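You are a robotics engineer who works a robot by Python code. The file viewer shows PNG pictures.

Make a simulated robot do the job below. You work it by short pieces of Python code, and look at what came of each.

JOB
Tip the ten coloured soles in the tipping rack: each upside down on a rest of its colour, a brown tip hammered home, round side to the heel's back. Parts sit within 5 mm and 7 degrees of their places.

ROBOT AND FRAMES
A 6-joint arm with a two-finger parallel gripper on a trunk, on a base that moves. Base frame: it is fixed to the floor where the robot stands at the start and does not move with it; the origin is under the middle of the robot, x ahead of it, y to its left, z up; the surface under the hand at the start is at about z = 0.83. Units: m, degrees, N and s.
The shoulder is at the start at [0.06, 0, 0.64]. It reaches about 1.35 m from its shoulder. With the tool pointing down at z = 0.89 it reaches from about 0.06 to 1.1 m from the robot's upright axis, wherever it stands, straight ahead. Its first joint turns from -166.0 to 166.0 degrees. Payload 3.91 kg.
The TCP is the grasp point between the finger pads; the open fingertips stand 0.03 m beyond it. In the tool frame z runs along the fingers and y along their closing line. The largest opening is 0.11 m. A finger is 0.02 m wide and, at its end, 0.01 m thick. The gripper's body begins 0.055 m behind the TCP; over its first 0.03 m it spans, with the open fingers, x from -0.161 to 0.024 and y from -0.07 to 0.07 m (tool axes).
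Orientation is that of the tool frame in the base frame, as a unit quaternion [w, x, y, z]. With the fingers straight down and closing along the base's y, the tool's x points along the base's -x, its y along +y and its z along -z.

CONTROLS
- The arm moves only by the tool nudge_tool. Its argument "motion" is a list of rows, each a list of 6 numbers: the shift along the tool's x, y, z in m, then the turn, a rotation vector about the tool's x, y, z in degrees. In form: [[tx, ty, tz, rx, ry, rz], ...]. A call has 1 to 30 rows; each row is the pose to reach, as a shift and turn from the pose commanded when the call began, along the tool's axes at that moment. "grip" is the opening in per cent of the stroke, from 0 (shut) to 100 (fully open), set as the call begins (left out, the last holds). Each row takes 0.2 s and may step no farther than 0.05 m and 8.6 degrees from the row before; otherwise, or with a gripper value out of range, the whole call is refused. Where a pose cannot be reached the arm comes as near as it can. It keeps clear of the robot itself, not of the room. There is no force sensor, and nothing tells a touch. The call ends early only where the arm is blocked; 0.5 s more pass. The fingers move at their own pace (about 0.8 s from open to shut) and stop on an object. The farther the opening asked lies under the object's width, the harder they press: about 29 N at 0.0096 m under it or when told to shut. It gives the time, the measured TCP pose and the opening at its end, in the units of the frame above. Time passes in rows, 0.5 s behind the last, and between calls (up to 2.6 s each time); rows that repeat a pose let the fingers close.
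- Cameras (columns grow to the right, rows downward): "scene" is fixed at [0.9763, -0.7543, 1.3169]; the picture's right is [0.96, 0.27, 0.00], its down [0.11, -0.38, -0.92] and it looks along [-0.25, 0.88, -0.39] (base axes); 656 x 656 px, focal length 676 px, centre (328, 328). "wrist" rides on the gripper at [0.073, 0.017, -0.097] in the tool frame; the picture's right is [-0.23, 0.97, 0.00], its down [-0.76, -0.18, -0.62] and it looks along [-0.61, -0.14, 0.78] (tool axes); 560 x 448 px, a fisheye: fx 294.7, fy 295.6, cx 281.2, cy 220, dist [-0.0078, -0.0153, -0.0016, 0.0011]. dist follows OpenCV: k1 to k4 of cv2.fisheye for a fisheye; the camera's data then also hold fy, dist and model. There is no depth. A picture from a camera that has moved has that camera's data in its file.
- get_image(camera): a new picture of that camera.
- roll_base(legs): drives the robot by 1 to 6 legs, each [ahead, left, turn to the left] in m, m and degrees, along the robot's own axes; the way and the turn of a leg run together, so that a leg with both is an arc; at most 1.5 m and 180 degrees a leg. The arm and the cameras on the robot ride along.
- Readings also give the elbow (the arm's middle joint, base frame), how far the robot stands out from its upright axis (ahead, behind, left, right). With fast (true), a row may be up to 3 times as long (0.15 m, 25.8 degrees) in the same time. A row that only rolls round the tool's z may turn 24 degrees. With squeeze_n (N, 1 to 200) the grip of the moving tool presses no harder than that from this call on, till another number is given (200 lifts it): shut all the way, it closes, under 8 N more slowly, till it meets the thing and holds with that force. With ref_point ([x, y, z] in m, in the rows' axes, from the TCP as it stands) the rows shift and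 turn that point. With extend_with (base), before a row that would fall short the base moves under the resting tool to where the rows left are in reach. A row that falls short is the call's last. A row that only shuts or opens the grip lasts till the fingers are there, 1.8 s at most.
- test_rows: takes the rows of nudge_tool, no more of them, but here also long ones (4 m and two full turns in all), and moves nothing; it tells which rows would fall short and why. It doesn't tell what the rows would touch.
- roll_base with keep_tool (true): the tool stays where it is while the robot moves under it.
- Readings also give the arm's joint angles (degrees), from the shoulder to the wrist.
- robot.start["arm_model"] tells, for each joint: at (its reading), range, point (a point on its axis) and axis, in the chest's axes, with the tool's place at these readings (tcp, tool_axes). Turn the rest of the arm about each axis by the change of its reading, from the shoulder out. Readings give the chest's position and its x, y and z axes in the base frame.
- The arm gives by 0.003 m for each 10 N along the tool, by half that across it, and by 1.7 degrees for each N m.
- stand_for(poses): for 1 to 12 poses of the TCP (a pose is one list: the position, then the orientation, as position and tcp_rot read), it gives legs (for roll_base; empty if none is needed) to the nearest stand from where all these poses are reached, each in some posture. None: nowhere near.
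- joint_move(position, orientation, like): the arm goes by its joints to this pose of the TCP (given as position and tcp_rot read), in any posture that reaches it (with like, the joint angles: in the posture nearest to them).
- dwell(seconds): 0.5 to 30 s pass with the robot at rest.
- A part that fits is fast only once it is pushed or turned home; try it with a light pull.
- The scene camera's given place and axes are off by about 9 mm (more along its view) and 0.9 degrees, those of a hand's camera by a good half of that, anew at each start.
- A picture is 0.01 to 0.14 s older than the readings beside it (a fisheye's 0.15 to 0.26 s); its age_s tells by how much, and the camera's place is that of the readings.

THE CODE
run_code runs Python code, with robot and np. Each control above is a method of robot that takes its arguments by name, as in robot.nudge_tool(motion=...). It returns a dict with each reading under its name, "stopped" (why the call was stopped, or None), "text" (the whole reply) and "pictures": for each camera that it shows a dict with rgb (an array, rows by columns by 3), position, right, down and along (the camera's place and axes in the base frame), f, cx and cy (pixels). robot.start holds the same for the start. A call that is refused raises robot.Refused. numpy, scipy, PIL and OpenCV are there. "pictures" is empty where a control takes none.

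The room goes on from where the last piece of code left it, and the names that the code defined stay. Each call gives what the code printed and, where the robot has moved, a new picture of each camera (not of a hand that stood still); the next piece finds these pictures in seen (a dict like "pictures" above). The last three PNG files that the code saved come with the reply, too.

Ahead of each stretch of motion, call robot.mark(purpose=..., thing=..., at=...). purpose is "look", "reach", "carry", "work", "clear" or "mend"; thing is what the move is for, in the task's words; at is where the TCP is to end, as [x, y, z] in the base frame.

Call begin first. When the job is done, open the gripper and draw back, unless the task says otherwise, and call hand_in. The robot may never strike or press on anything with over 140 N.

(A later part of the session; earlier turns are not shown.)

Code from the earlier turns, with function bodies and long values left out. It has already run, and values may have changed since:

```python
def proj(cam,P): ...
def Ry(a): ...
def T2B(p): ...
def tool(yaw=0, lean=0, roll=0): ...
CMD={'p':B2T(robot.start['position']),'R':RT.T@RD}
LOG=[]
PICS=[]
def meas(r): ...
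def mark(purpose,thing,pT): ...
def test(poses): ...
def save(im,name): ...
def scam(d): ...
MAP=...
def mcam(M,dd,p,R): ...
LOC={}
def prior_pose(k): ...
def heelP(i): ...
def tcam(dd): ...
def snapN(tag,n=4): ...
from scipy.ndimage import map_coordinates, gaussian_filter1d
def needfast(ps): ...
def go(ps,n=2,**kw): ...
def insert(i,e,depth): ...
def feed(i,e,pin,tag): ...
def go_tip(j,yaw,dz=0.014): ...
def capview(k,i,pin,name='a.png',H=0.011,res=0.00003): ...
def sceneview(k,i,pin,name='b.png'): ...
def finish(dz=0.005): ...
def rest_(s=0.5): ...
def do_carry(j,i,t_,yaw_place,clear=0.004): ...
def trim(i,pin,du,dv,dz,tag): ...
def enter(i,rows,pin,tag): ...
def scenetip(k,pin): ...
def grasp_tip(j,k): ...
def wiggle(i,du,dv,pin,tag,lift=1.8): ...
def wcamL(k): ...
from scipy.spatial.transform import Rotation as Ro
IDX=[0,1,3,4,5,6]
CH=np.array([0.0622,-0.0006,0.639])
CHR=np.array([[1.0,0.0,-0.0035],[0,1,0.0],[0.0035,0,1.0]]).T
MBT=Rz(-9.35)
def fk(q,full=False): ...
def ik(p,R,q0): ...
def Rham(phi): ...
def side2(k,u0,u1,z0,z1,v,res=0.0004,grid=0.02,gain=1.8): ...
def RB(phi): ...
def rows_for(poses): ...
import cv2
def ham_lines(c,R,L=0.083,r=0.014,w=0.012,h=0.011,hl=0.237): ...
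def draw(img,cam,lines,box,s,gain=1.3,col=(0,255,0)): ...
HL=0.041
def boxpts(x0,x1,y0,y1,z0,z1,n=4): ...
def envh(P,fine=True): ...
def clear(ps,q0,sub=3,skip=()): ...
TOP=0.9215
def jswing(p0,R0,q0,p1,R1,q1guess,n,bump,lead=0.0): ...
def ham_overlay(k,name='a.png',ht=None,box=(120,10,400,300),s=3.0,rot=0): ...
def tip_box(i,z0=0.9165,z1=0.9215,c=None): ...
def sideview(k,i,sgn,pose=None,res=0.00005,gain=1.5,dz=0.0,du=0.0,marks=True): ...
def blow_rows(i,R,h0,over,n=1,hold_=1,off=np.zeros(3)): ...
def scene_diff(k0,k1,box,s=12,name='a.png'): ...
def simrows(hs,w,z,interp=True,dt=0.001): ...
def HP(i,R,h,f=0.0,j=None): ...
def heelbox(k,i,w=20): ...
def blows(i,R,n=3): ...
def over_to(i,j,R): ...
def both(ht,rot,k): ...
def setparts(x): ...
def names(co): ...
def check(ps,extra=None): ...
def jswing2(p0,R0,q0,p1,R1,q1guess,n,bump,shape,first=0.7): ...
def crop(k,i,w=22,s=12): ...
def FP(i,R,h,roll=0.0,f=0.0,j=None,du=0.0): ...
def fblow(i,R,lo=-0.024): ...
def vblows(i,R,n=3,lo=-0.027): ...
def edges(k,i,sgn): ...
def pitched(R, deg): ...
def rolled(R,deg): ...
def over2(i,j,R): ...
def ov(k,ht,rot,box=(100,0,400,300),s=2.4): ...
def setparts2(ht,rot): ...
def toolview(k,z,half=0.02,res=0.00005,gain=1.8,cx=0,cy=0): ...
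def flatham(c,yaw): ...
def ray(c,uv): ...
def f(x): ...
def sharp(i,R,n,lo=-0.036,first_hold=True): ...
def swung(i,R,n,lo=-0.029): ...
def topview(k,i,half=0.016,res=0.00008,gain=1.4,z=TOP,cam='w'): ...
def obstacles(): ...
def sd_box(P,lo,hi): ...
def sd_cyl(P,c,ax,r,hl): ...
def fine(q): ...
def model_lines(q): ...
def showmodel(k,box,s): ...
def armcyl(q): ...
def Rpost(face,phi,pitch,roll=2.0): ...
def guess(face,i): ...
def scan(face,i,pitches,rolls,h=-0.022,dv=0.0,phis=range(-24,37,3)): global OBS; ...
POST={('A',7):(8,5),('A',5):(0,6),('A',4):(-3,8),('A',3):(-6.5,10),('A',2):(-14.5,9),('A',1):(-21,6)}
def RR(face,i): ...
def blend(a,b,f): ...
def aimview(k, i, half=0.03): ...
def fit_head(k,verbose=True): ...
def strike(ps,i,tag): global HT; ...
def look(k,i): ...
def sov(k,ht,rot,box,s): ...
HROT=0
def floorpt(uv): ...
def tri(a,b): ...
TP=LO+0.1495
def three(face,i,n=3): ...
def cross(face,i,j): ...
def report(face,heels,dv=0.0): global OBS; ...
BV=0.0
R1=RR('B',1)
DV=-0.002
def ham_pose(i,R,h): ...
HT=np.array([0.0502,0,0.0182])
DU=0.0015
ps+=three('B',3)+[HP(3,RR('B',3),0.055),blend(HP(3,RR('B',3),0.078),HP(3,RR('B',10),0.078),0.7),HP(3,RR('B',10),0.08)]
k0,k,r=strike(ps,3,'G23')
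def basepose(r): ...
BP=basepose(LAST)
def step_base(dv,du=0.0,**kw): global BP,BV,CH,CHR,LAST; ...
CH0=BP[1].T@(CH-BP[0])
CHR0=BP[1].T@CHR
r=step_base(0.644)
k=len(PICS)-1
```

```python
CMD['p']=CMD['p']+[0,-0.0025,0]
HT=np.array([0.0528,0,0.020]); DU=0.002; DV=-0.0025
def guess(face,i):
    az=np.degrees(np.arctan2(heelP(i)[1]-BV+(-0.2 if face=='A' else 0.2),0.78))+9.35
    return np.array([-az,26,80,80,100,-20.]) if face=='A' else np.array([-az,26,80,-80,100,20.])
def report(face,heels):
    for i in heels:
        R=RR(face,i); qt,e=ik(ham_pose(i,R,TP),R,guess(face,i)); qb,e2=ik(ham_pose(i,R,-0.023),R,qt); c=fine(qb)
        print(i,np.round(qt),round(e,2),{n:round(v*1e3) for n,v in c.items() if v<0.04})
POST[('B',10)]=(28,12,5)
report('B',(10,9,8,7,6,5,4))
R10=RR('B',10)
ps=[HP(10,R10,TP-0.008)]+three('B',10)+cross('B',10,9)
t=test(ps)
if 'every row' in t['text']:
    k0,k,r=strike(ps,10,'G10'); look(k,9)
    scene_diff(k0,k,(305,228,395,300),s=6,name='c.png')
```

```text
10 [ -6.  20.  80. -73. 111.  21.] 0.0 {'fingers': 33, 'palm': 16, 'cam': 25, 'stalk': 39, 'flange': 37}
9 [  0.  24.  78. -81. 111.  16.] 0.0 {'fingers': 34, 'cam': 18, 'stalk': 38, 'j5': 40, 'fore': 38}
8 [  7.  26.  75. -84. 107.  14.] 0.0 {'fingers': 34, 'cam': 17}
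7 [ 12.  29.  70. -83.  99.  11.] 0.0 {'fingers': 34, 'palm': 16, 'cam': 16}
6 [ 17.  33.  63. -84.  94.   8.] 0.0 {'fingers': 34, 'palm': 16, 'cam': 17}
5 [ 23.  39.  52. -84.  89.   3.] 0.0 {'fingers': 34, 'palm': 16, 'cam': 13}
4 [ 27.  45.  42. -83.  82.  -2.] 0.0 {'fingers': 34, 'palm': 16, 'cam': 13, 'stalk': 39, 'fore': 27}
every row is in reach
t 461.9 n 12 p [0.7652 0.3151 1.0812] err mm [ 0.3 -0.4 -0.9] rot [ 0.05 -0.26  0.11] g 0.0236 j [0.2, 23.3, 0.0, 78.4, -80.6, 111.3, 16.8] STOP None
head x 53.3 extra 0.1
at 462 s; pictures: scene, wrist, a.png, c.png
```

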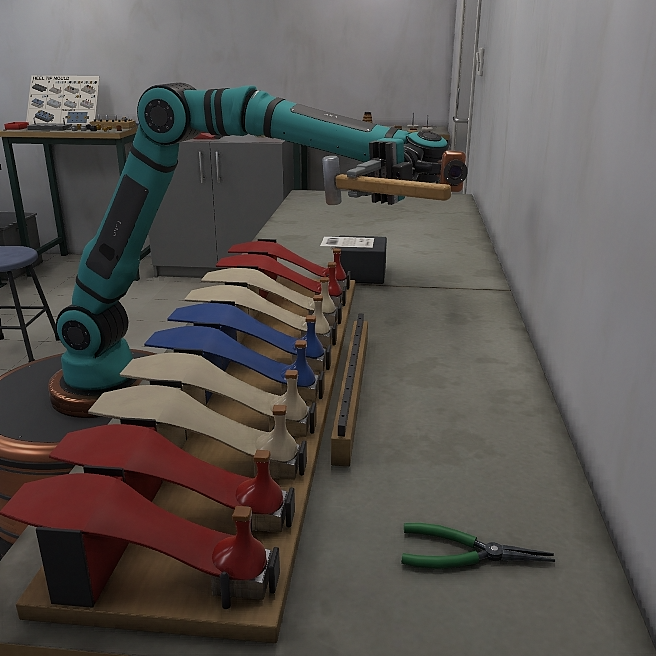

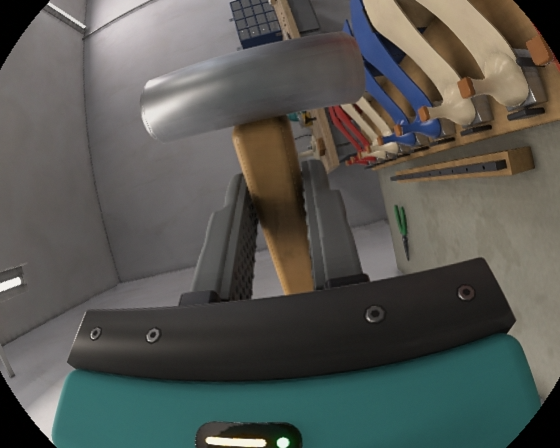

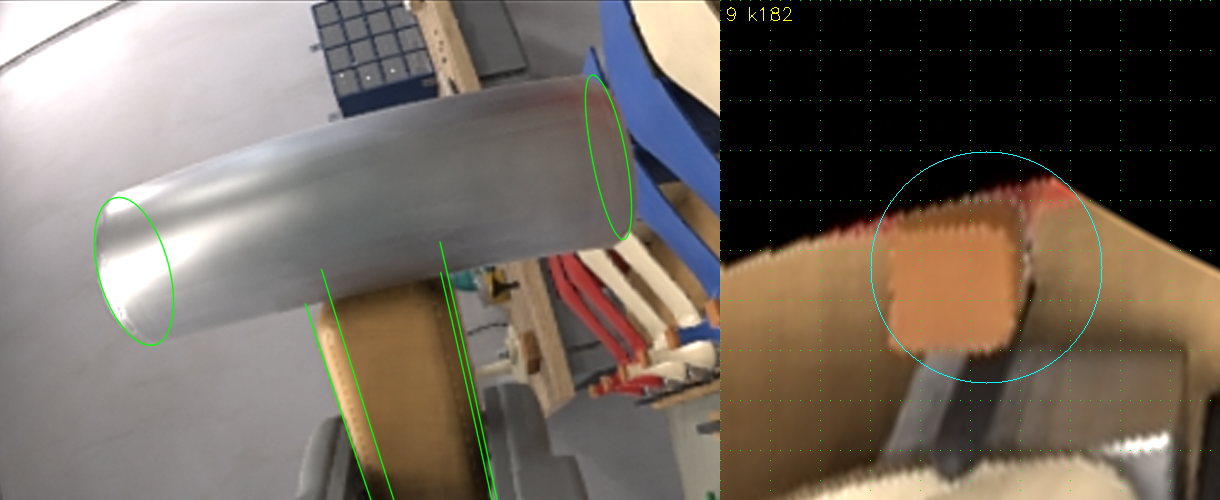

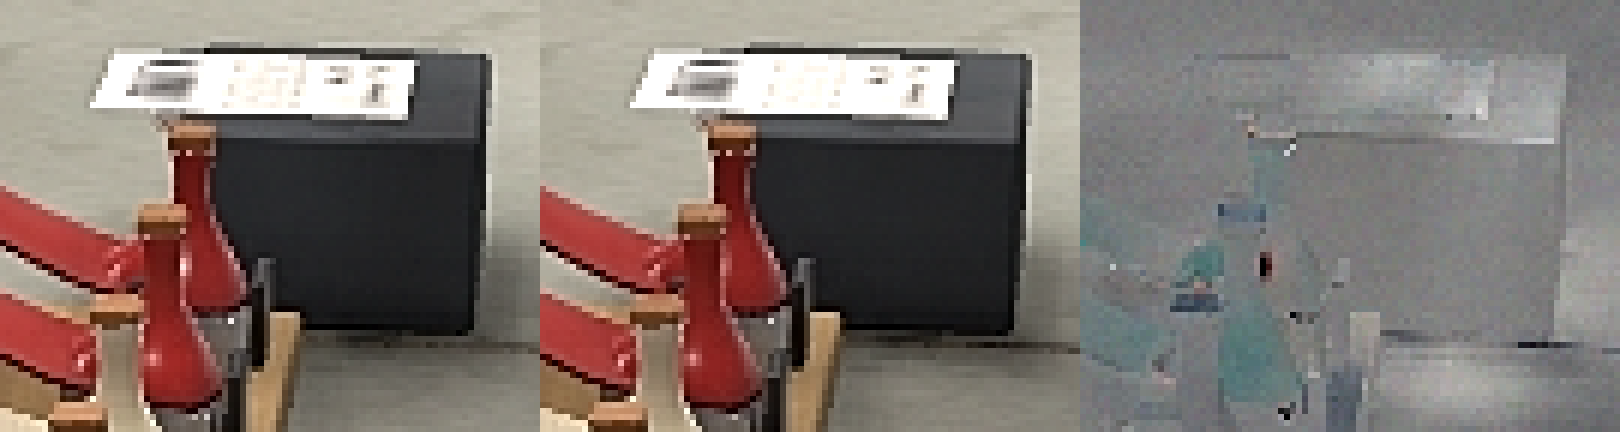

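```python
HT=np.array([0.053,0,0.0205]); DU=0.001; DV=-0.003
ps=three('B',9)+cross('B',9,8)
HT[0]+=0.001
ps+=three('B',8)+cross('B',8,7)
k0,k,r=strike(ps,8,'G98'); look(k,7)
scene_diff(k0,k,(295,240,375,340),s=6,name='c.png')
```

```text
t 467.6 n 22 p [0.7651 0.1317 1.0795] err mm [ 1.4  1.7 -3.3] rot [ 0.1   0.2  -0.11] g 0.0236 j [12.1, 28.2, 0.0, 70.1, -82.5, 99.2, 11.5] STOP None
head x 56.0 extra 0.8
at 468 s; pictures: scene, wrist, a.png, c.png
```

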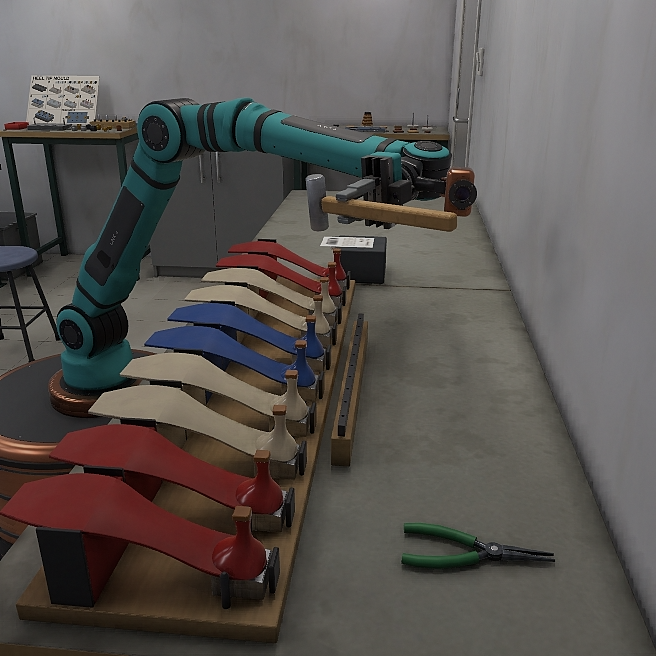

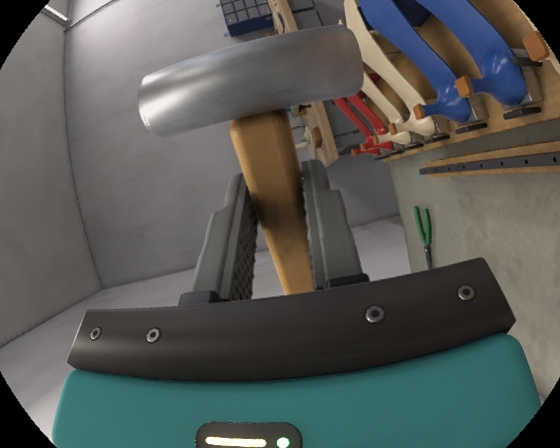

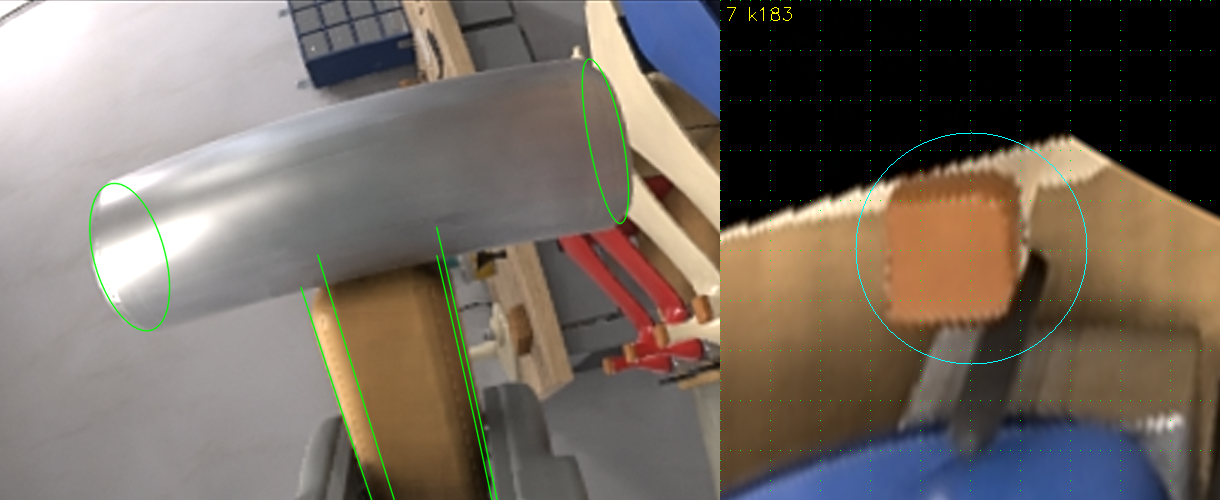

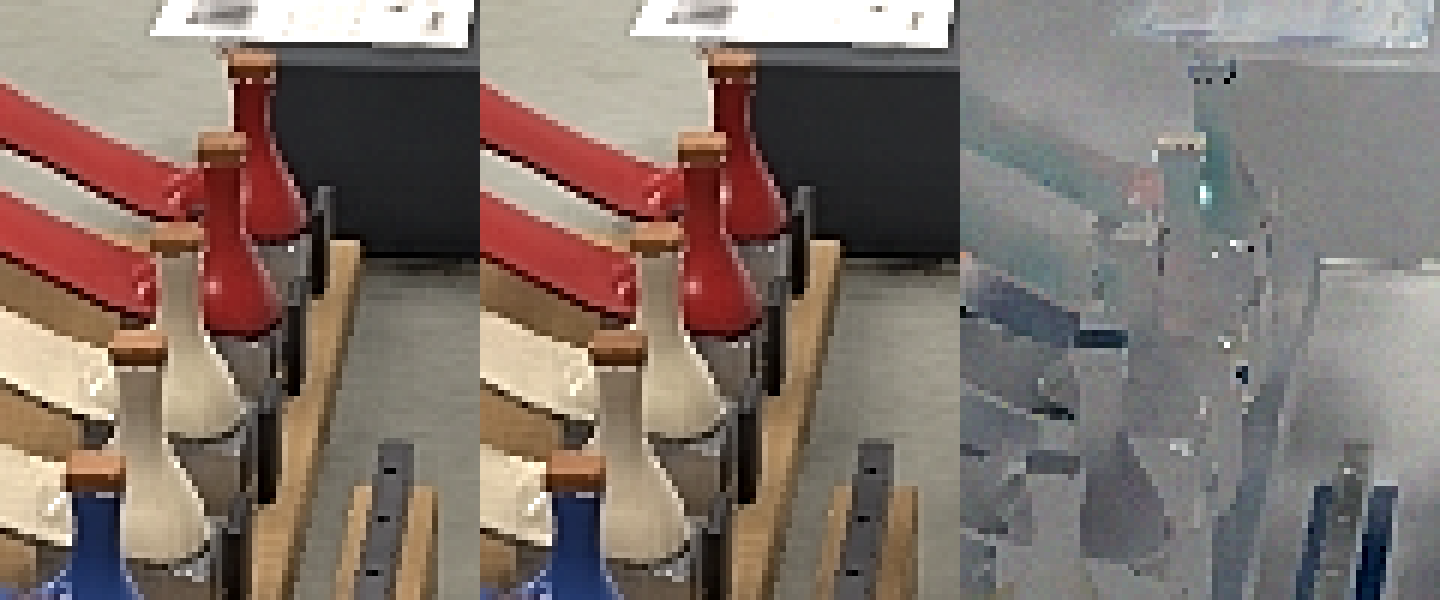

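```python
HT=np.array([0.0556,0,0.0208])
ps=three('B',7)+cross('B',7,6)
HT[0]+=0.0012
ps+=three('B',6)+cross('B',6,5)
k0,k,r=strike(ps,6,'G76'); look(k,5)
scene_diff(k0,k,(280,285,375,400),s=5,name='c.png')
```

```text
t 472.6 n 22 p [ 0.7639 -0.054   1.0781] err mm [-1.   2.  -4.8] rot [ 0.05  0.05 -0.12] g 0.0236 j [22.5, 38.3, 0.0, 53.3, -84.0, 89.6, 3.8] STOP None
head x 60.8 extra 0.1
at 473 s; pictures: scene, wrist, a.png, c.png
```

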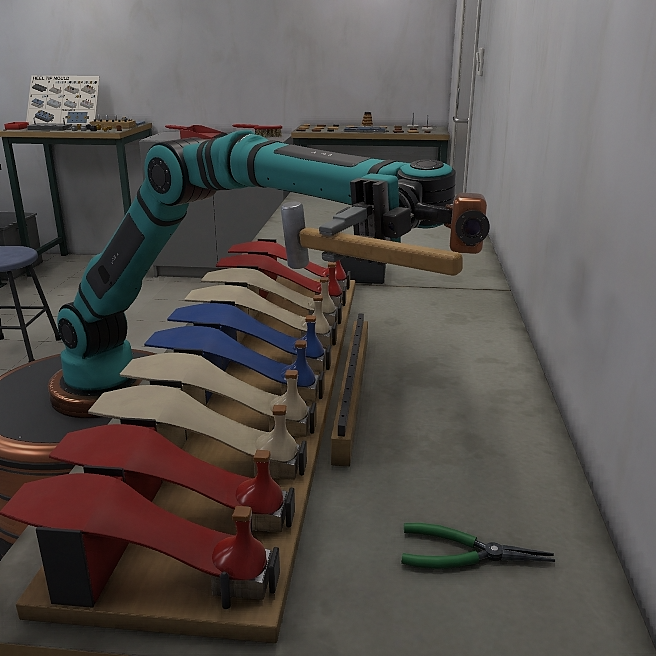

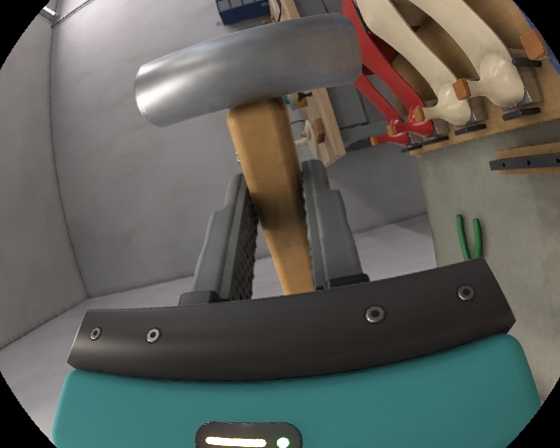

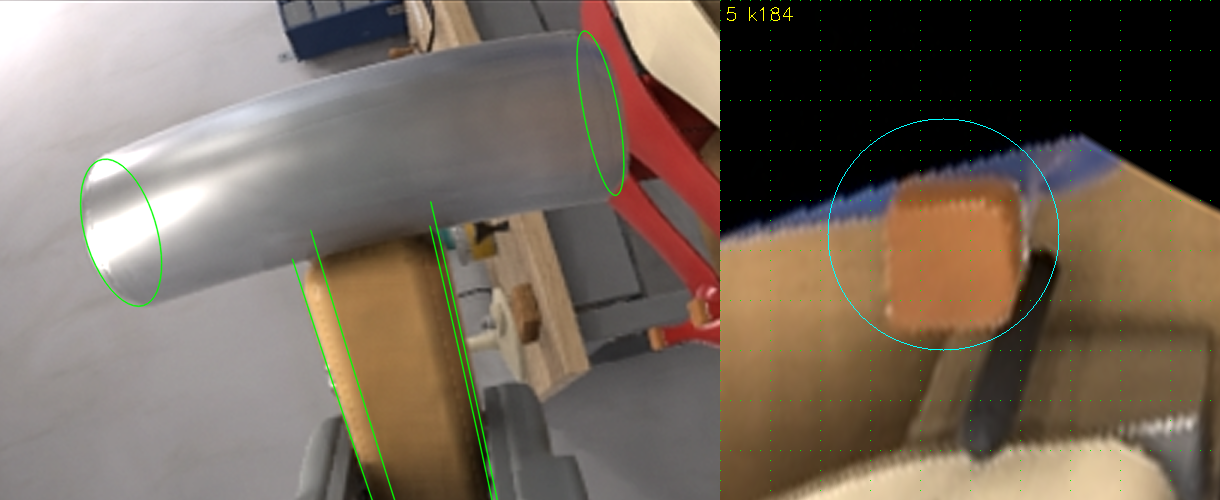

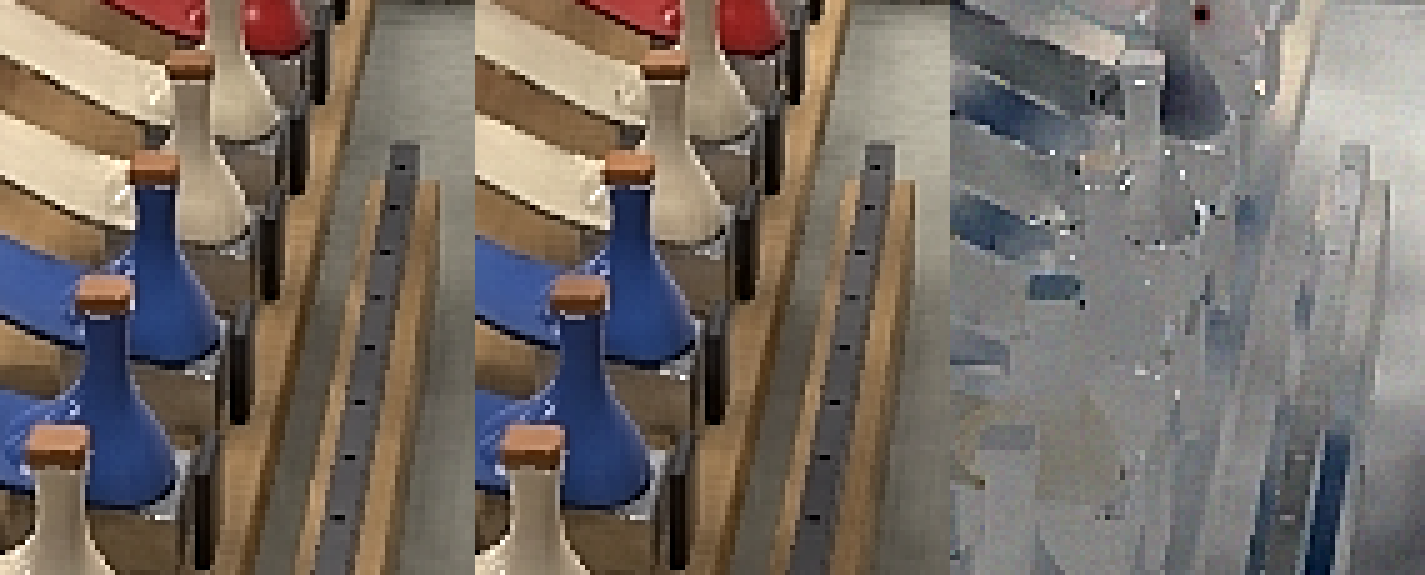

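```python
HT=np.array([0.0603,0,0.021]); LO=-0.031; TP=LO+0.1495; DU=0.0015; DV=-0.004
ps=three('B',5)+cross('B',5,4)
HT[0]+=0.002
ps+=three('B',4)+[HP(4,RR('B',4),0.055),HP(4,RR('B',4),0.08)]
t=test(ps)
if 'every row' in t['text']:
    k0,k,r=strike(ps,4,'G54'); look(k,4)
    scene_diff(k0,k,(250,325,345,460),s=5,name='c.png')
    save(np.vstack([sov(k,HT,rot,(260,215,500,330),5) for rot in (-1,-4)]),'b.png')
```

```text
every row is in reach
t 477.8 n 21 p [ 0.7779 -0.1536  1.0469] err mm [ 3.9 -6.3  0.3] rot [ 0.54 -0.41 -0.07] g 0.0236 j [26.9, 46.1, 0.0, 42.3, -83.1, 81.5, -0.2] STOP None
head x 64.5 extra 0.5
at 478 s; pictures: scene, wrist, a.png, c.png, b.png
```

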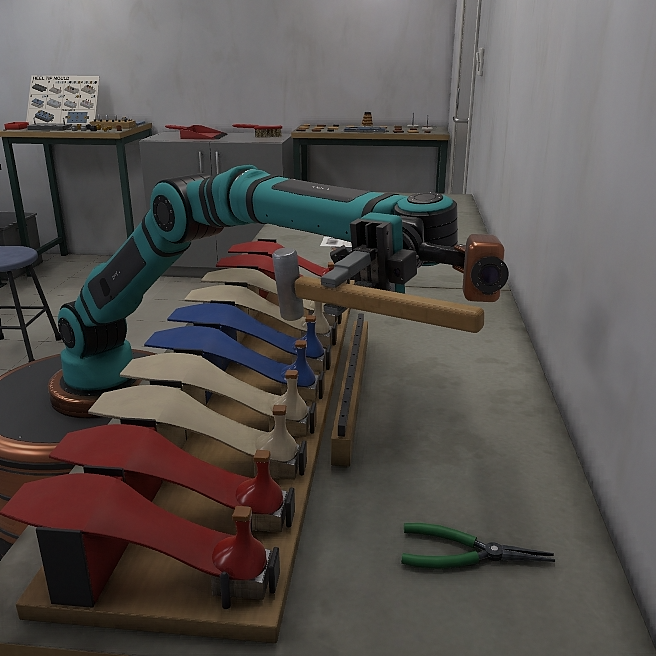

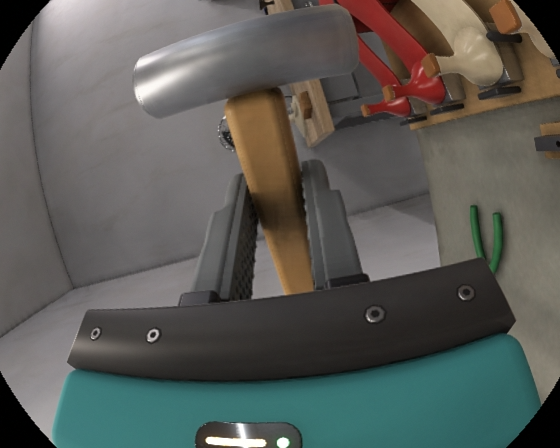

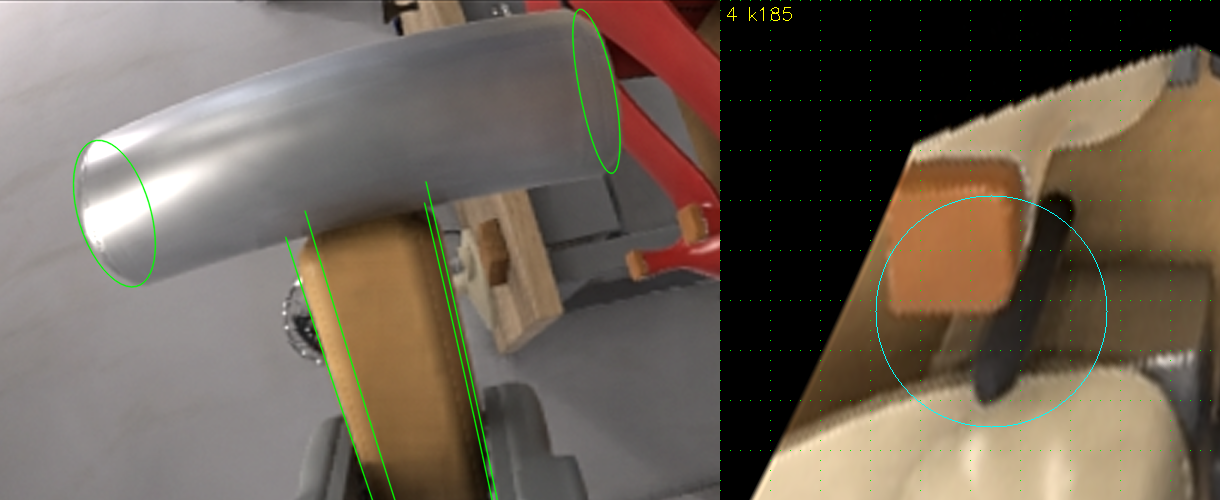

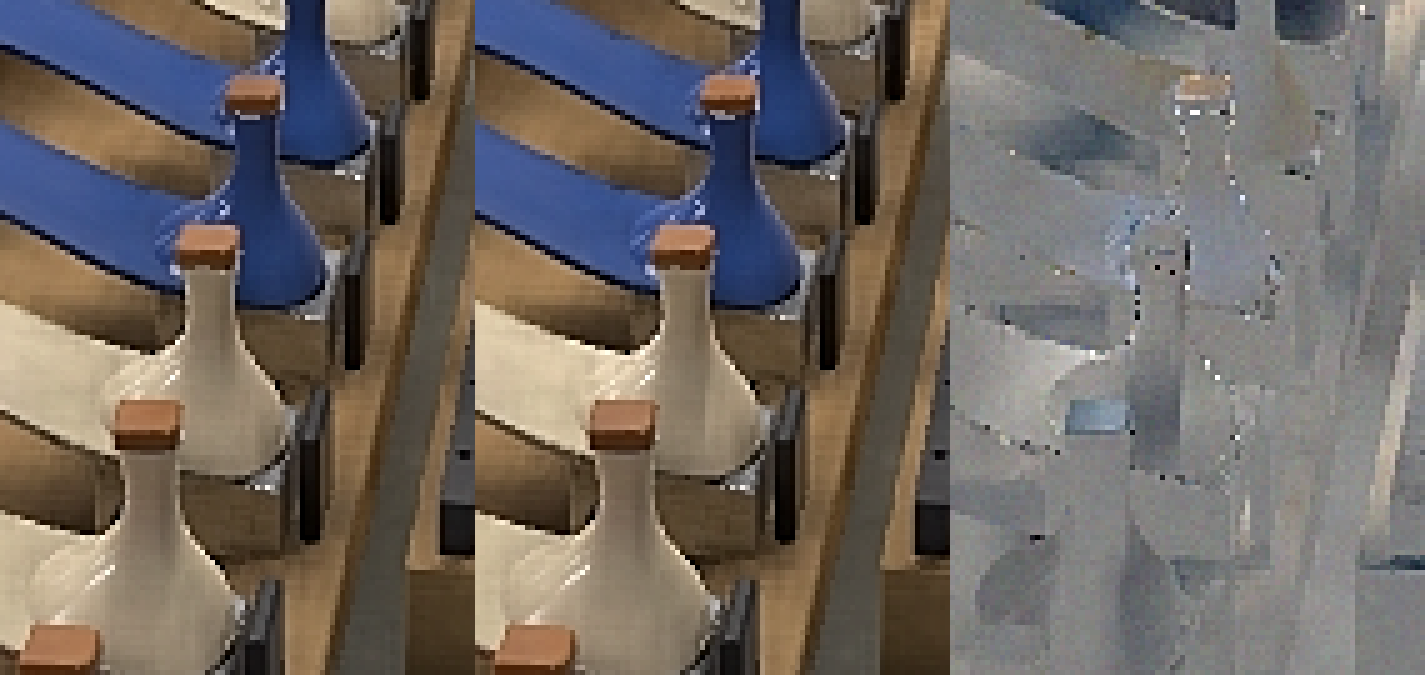

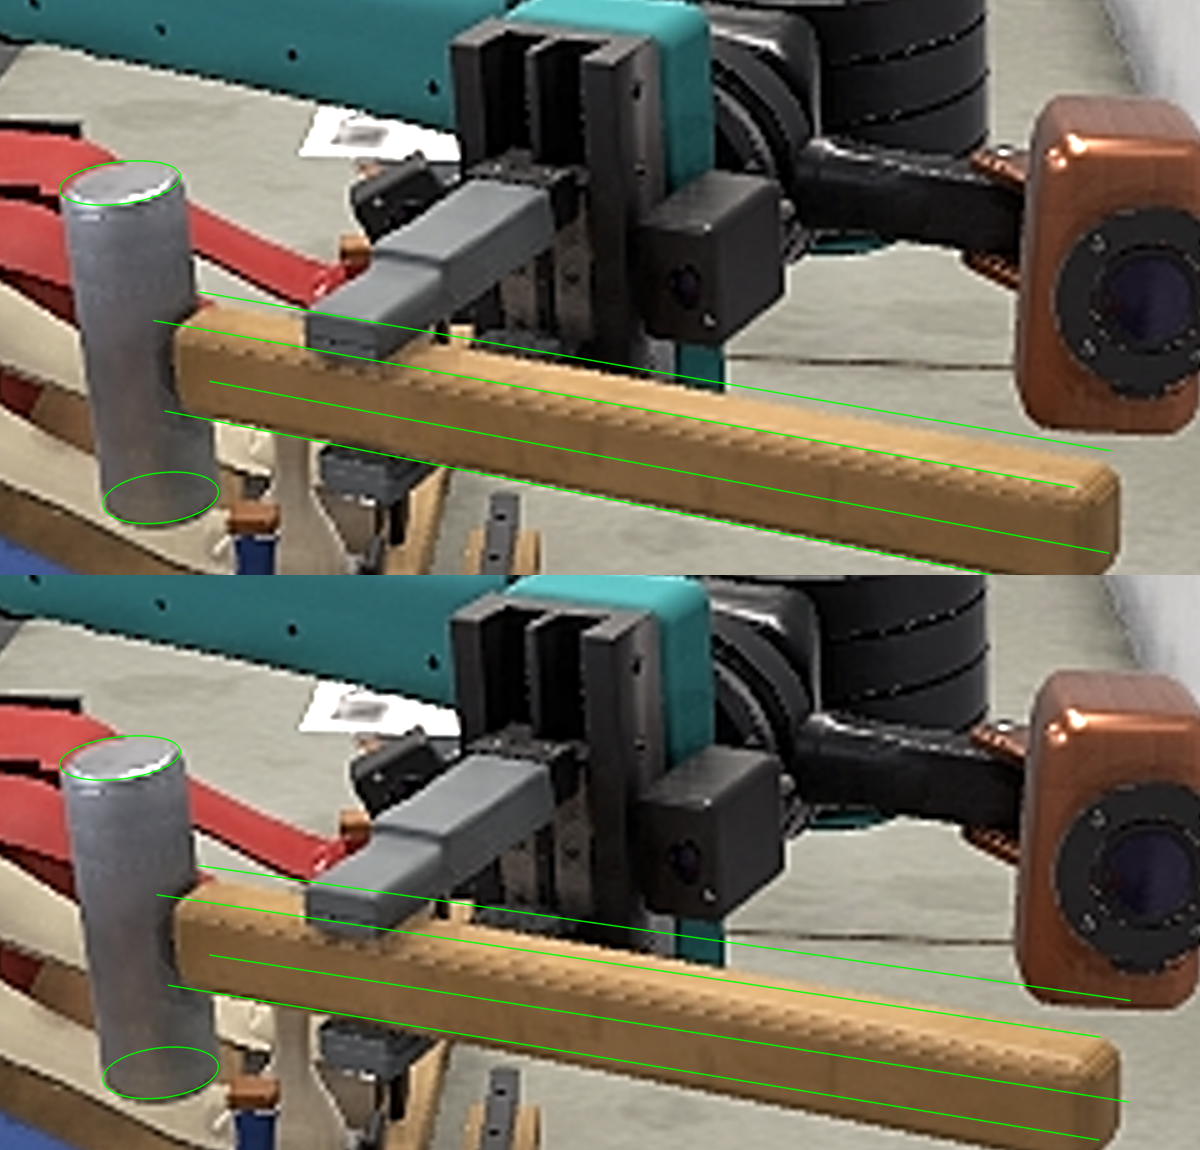

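```python
print([(i,d.get('tag')) for i,d in enumerate(PICS)][169:])
views=[(178,1),(179,2),(180,3),(185,4),(184,5),(183,6),(183,7),(182,8),(182,9),(181,10)]
def tv(k,i):
    im=topview(k,i,half=0.0135,res=0.00008,gain=1.3); return im
save(np.vstack([np.hstack([tv(*v) for v in views[:5]]),np.hstack([tv(*v) for v in views[5:]])]),'a.png')
snapN('chk',12); kc=len(PICS)-1
save(np.hstack([topview(kc,i_,half=0.0135,cam='s',gain=1.8) for i_ in (1,2,3,4,5)]),'b.png')
def tipyaw(k,i,cam='w'):
    """turn of the tip's top face: a rounded-square mask is matched to the picture's edges"""
    d=PICS[k]; c=mcam(MAP,d,*LOC[k]) if cam=='w' else scam(d); h=heelP(i); g=d[cam]['rgb'].astype(float)
    G=[gaussian_filter(g[...,j],0.6) for j in range(3)]
    def score(x):
        cs,sn=np.cos(np.radians(x[2])),np.sin(np.radians(x[2])); M=np.array([[cs,-sn],[sn,cs]]); tot=0
        t=np.linspace(-0.006,0.0035,14); t2=np.linspace(-0.006,0.006,16); w=0.0072+x[3]*1e-3
        for P,n in ((np.c_[t,np.full(14,w)],[0,1]),(np.c_[t,np.full(14,-w)],[0,-1]),(np.c_[np.full(16,-w),t2],[-1,0])):
            v=[]
            for s_ in (-1,1):
                Q=(P+s_*0.0005*np.array(n))@M.T+h[:2]+x[:2]*1e-3; q=proj(c,np.c_[Q,np.full(len(Q),TOP-0.0003)])
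                v.append(np.array([map_coordinates(G[j],[q[:,1],q[:,0]],order=1,mode='nearest') for j in range(3)]))
            tot+=np.sqrt(np.linalg.norm(v[0]-v[1],axis=0)+1).mean()
        return -tot
    from scipy.optimize import minimize
    best=min((minimize(score,[a,b,0,0],method='Nelder-Mead',options=dict(initial_simplex=np.array([[a,b,0,0],[a+.6,b,0,0],[a,b+.6,0,0],[a,b,3,0],[a,b,0,.2]]),xatol=0.02,fatol=1e-3)) for a in (-1.5,0,1.5) for b in (-4,-2,0)),key=lambda s:s.fun+ (5 if abs(s.x[3])>0.8 else 0))
    return np.round(best.x,1)
from scipy.ndimage import gaussian_filter
for k_,i_ in views: print(i_,k_,tipyaw(k_,i_))
```

```text
[(169, 'ham5a'), (170, 'ham5g'), (171, 'F7'), (172, 'F5'), (173, 'F43'), (174, 'F21'), (175, 'put3'), (176, 'ham6a'), (177, 'ham6g'), (178, 'G0'), (179, 'G1'), (180, 'G23'), (181, 'G10a'), (182, 'G10'), (183, 'G98'), (184, 'G76'), (185, 'G54')]
1 178 [-1.8 -3.5  1.9  0.5]
2 179 [-2.3 -0.9 -0.6  0.4]
3 180 [-1.2 -1.4  4.7  0.3]
4 185 [-2.6 -0.2  2.3  0.3]
5 184 [-2.7 -2.1  2.1  0.5]
6 183 [-2.3 -3.4 -0.5  0.6]
7 183 [-2.4 -1.2  4.1  0.2]
8 182 [-3.1 -7.8 -0.8  0.6]
9 182 [-2.1 -4.9  1.5  0.4]
10 181 [ 1.7 -3.1  2.2  0.2]
at 478 s; pictures: a.png, b.png
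```

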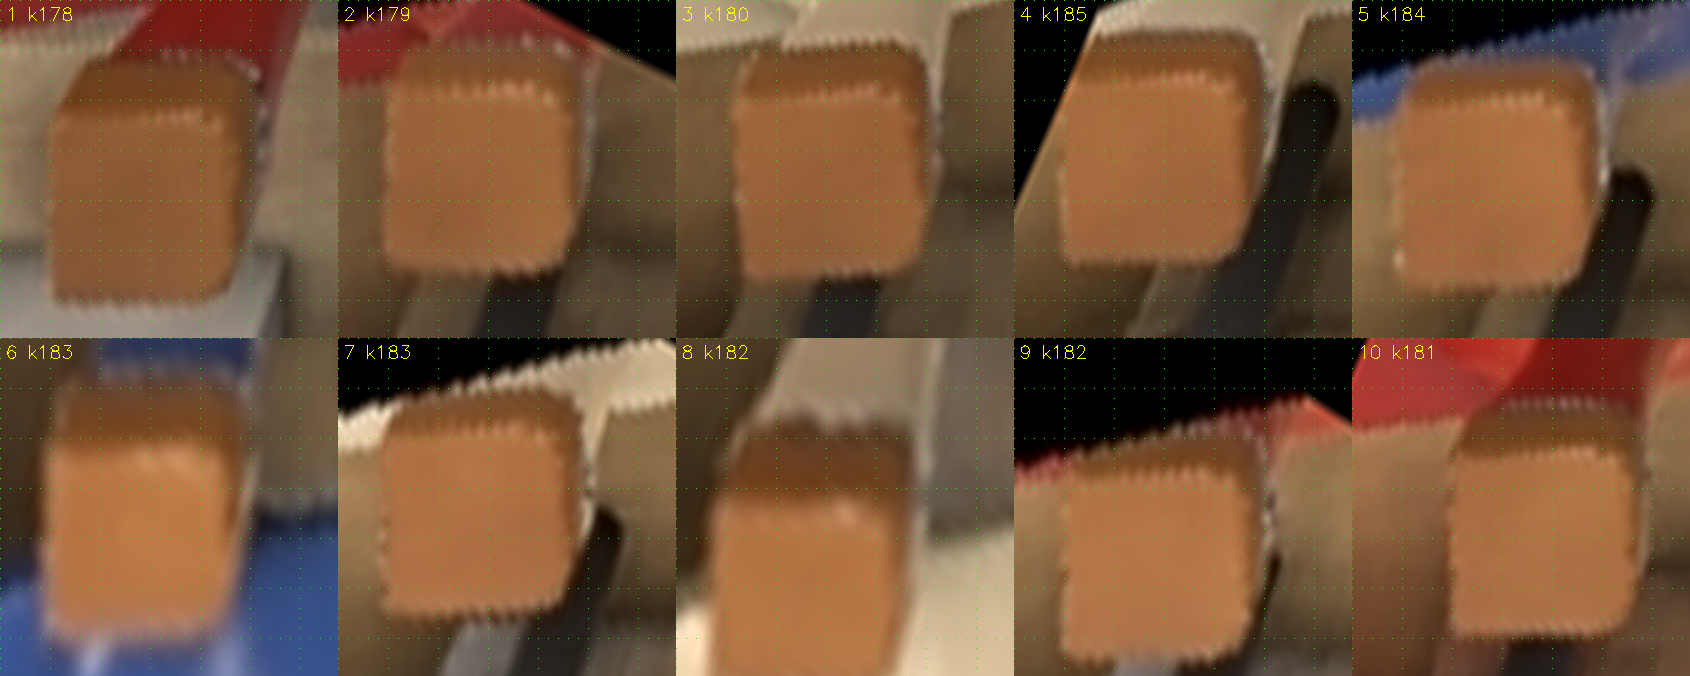

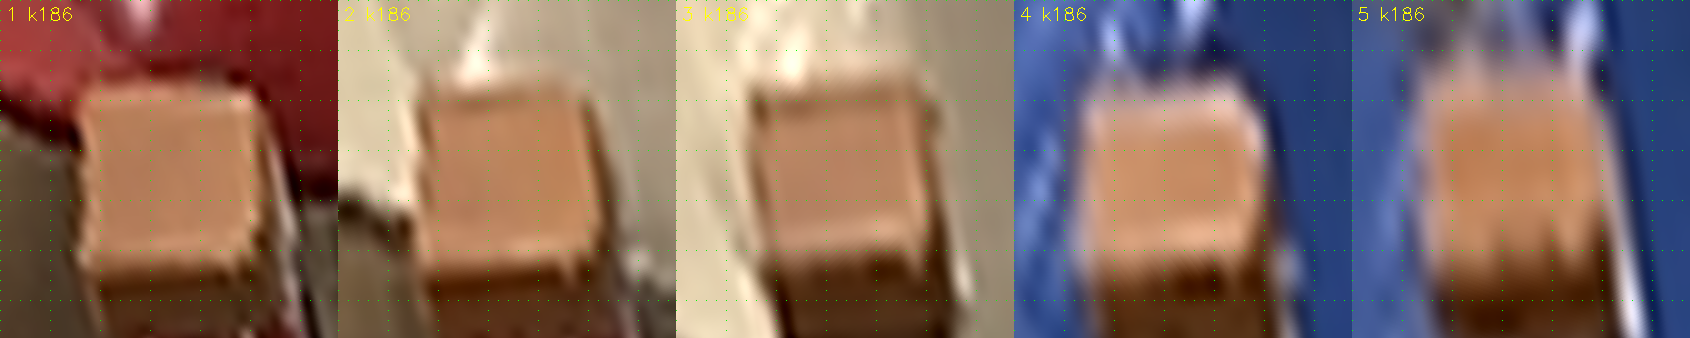

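```python
import inspect
d=snapN('state',2)
save(cv2.resize(d['s']['rgb'],None,fx=1.5,fy=1.5),'a.png'); save(cv2.resize(d['w']['rgb'],None,fx=1.6,fy=1.6),'b.png')
setparts2(HT,HROT)
q0=np.array(LOG[-1]['j'])[IDX]
HC=np.array([1.007,-0.4185,0.8347])
Rput=tool(-179.5)@Ry(HROT).T; pput=HC-Rput@HT
print(pput, BV, q0)
p1=np.array([0.92,pput[1]+BV,0.975])
for qg in ([0,30,60,0,90,155],[20,40,50,-10,80,155]):
    print(ik(p1,Rput,np.array(qg,float)))
```

```text
[ 0.9425 -0.4191  0.8557] 0.6429238106680187 [ 26.9  46.1  42.3 -83.1  81.5  -0.2]
(array([ 15.6012,  39.3449,  43.6312,  -0.0472,  96.9345, 154.0384]), np.float64(6.661338147750939e-13))
(array([ 15.6012,  39.3449,  43.6312,  -0.0472,  96.9345, 154.0384]), np.float64(4.207745263329343e-11))
at 478 s; pictures: a.png, b.png
```

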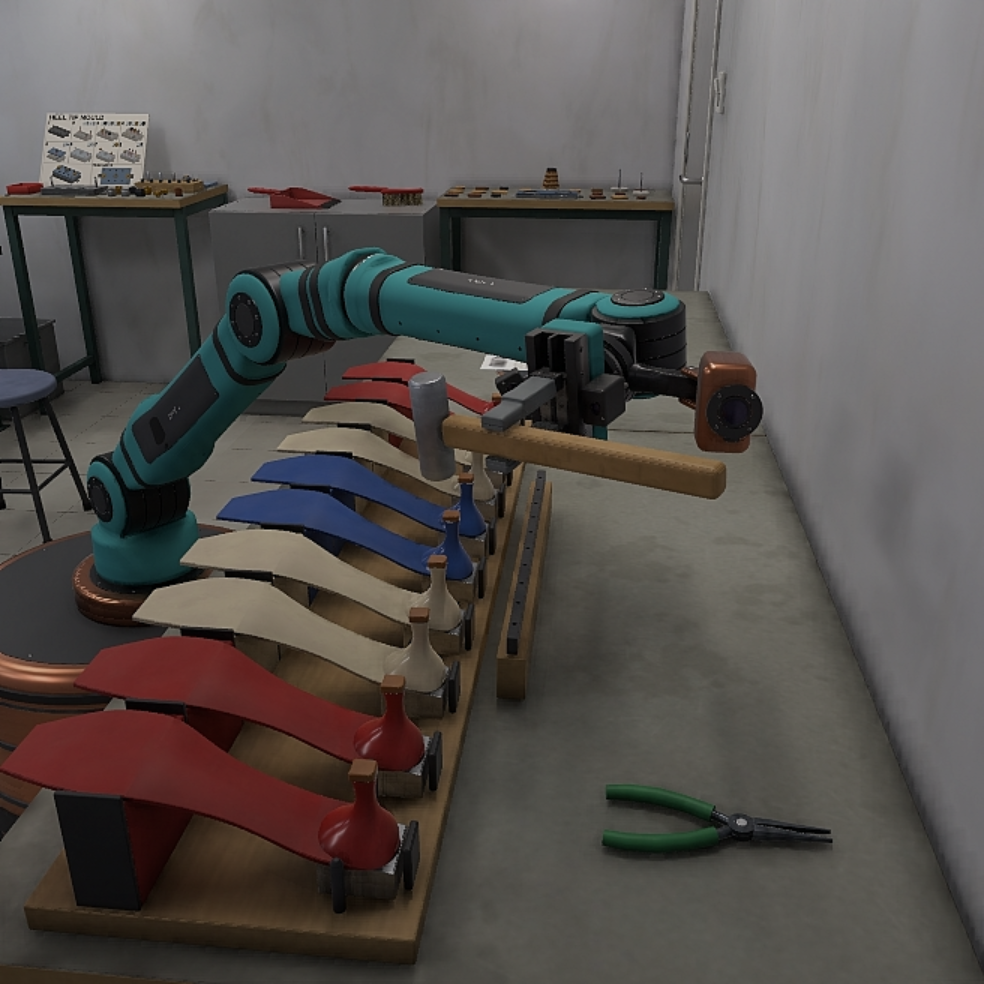

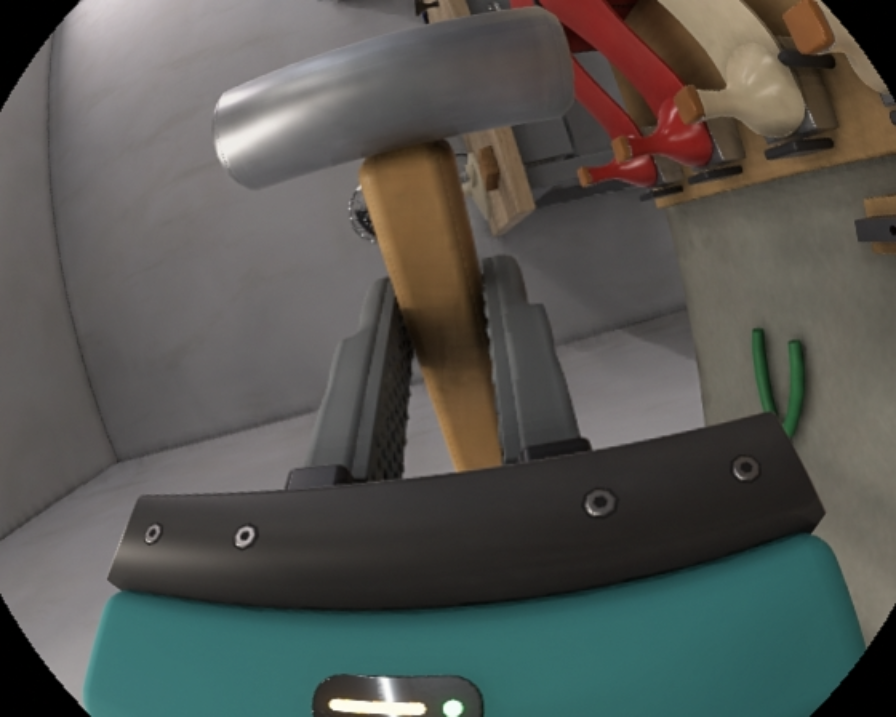

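```python
p1=np.array([0.92,pput[1]+BV,0.975])
for bump in ([0,0,0.04],[0,0,0.08],[-0.03,0,0.08],[-0.05,0,0.10]):
    ps,qb=jswing(CMD['p'],CMD['R'],q0,p1,Rput,[15,39,44,0,97,154],22,bump)
    print(bump, needfast(ps)); Q=clear(ps,q0)
print(np.round(np.array([p for p,R in ps]),3))
```

```text
[0, 0, 0.04] True
{'head': (57, 77), 'handle': (59, 103), 'fingers': (121, 146), 'palm': (117, 120), 'cam': (115, 58), 'box': (148, 80), 'wrist': (191, 97), 'forearm': (92, 157)}
q min [ 16.  39.  37. -83.  82.   2.] max [ 27.  46.  44.  -0.  97. 154.] max step [0.6 0.6 1.2 4.4 1.3 8.5]
[0, 0, 0.08] True
{'head': (68, 77), 'handle': (60, 103), 'fingers': (124, 146), 'palm': (118, 120), 'cam': (133, 58), 'box': (150, 80), 'wrist': (191, 97), 'forearm': (92, 157)}
q min [ 16.  39.  27. -83.  82.   2.] max [ 27.  47.  44.  -0. 102. 154.] max step [0.6 1.  2.6 4.5 2.1 9.2]
[-0.03, 0, 0.08] True
{'head': (68, 77), 'handle': (60, 103), 'fingers': (124, 146), 'palm': (118, 126), 'cam': (133, 59), 'box': (149, 87), 'wrist': (191, 97), 'forearm': (92, 157)}
q min [ 16.  39.  38. -83.  82.   2.] max [ 27.  46.  44.  -0.  98. 154.] max step [0.7 0.7 1.1 4.4 1.5 8.7]
[-0.05, 0, 0.1] True
{'head': (75, 77), 'handle': (51, 103), 'fingers': (124, 146), 'palm': (118, 126), 'cam': (133, 59), 'box': (144, 88), 'wrist': (192, 97), 'forearm': (93, 157)}
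q min [ 16.  38.  39. -83.  82.   2.] max [ 27.  46.  44.  -0.  98. 154.] max step [0.8 1.1 1.2 4.5 1.6 8.8]
[[ 0.773 -0.145  1.049]
 [ 0.77  -0.138  1.055]
 [ 0.766 -0.127  1.063]
 [ 0.764 -0.114  1.07 ]
 [ 0.764 -0.1    1.075]
 [ 0.765 -0.084  1.079]
 [ 0.767 -0.068  1.081]
 [ 0.772 -0.052  1.081]
 [ 0.777 -0.034  1.079]
 [ 0.784 -0.015  1.077]
 [ 0.792  0.005  1.073]
 [ 0.801  0.025  1.067]
 [ 0.812  0.046  1.061]
 [ 0.823  0.068  1.053]
 [ 0.836  0.09   1.044]
 [ 0.849  0.113  1.034]
 [ 0.863  0.137  1.023]
 [ 0.878  0.16   1.011]
 [ 0.894  0.185  0.998]
 [ 0.908  0.206  0.986]
 [ 0.917  0.219  0.978]
 [ 0.92   0.224  0.975]]
at 478 s; pictures: none, as the robot has not moved
```

```python
for n in (23,24,25,26,27):
    ps,qb=jswing(CMD['p'],CMD['R'],q0,p1,Rput,[15,39,44,0,97,154],n,[-0.03,0,0.06])
    if not needfast(ps): break
print(n); Q=clear(ps,q0)
test(ps)
mark('carry','hammer',p1)
r=go(ps,1)
d=snapN('swung',2); k=len(PICS)-1; print(k)
```

```text
25
{'head': (61, 77), 'handle': (58, 103), 'fingers': (118, 146), 'palm': (117, 126), 'cam': (126, 59), 'box': (142, 87), 'wrist': (191, 97), 'forearm': (92, 157)}
q min [ 16.  39.  42. -83.  82.   2.] max [ 27.  46.  44.  -0.  97. 154.] max step [0.6 0.7 1.2 3.8 1.1 7.3]
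every row is in reach
t 483.7 n 26 p [0.9193 0.2251 0.9735] err mm [-0.7  1.3 -1.5] rot [ 0.25  0.21 -0.09] g 0.0236 j [15.6, 38.3, 0.0, 45.1, 0.2, 96.5, 154.2] STOP None
188
at 484 s; pictures: scene, wrist
```

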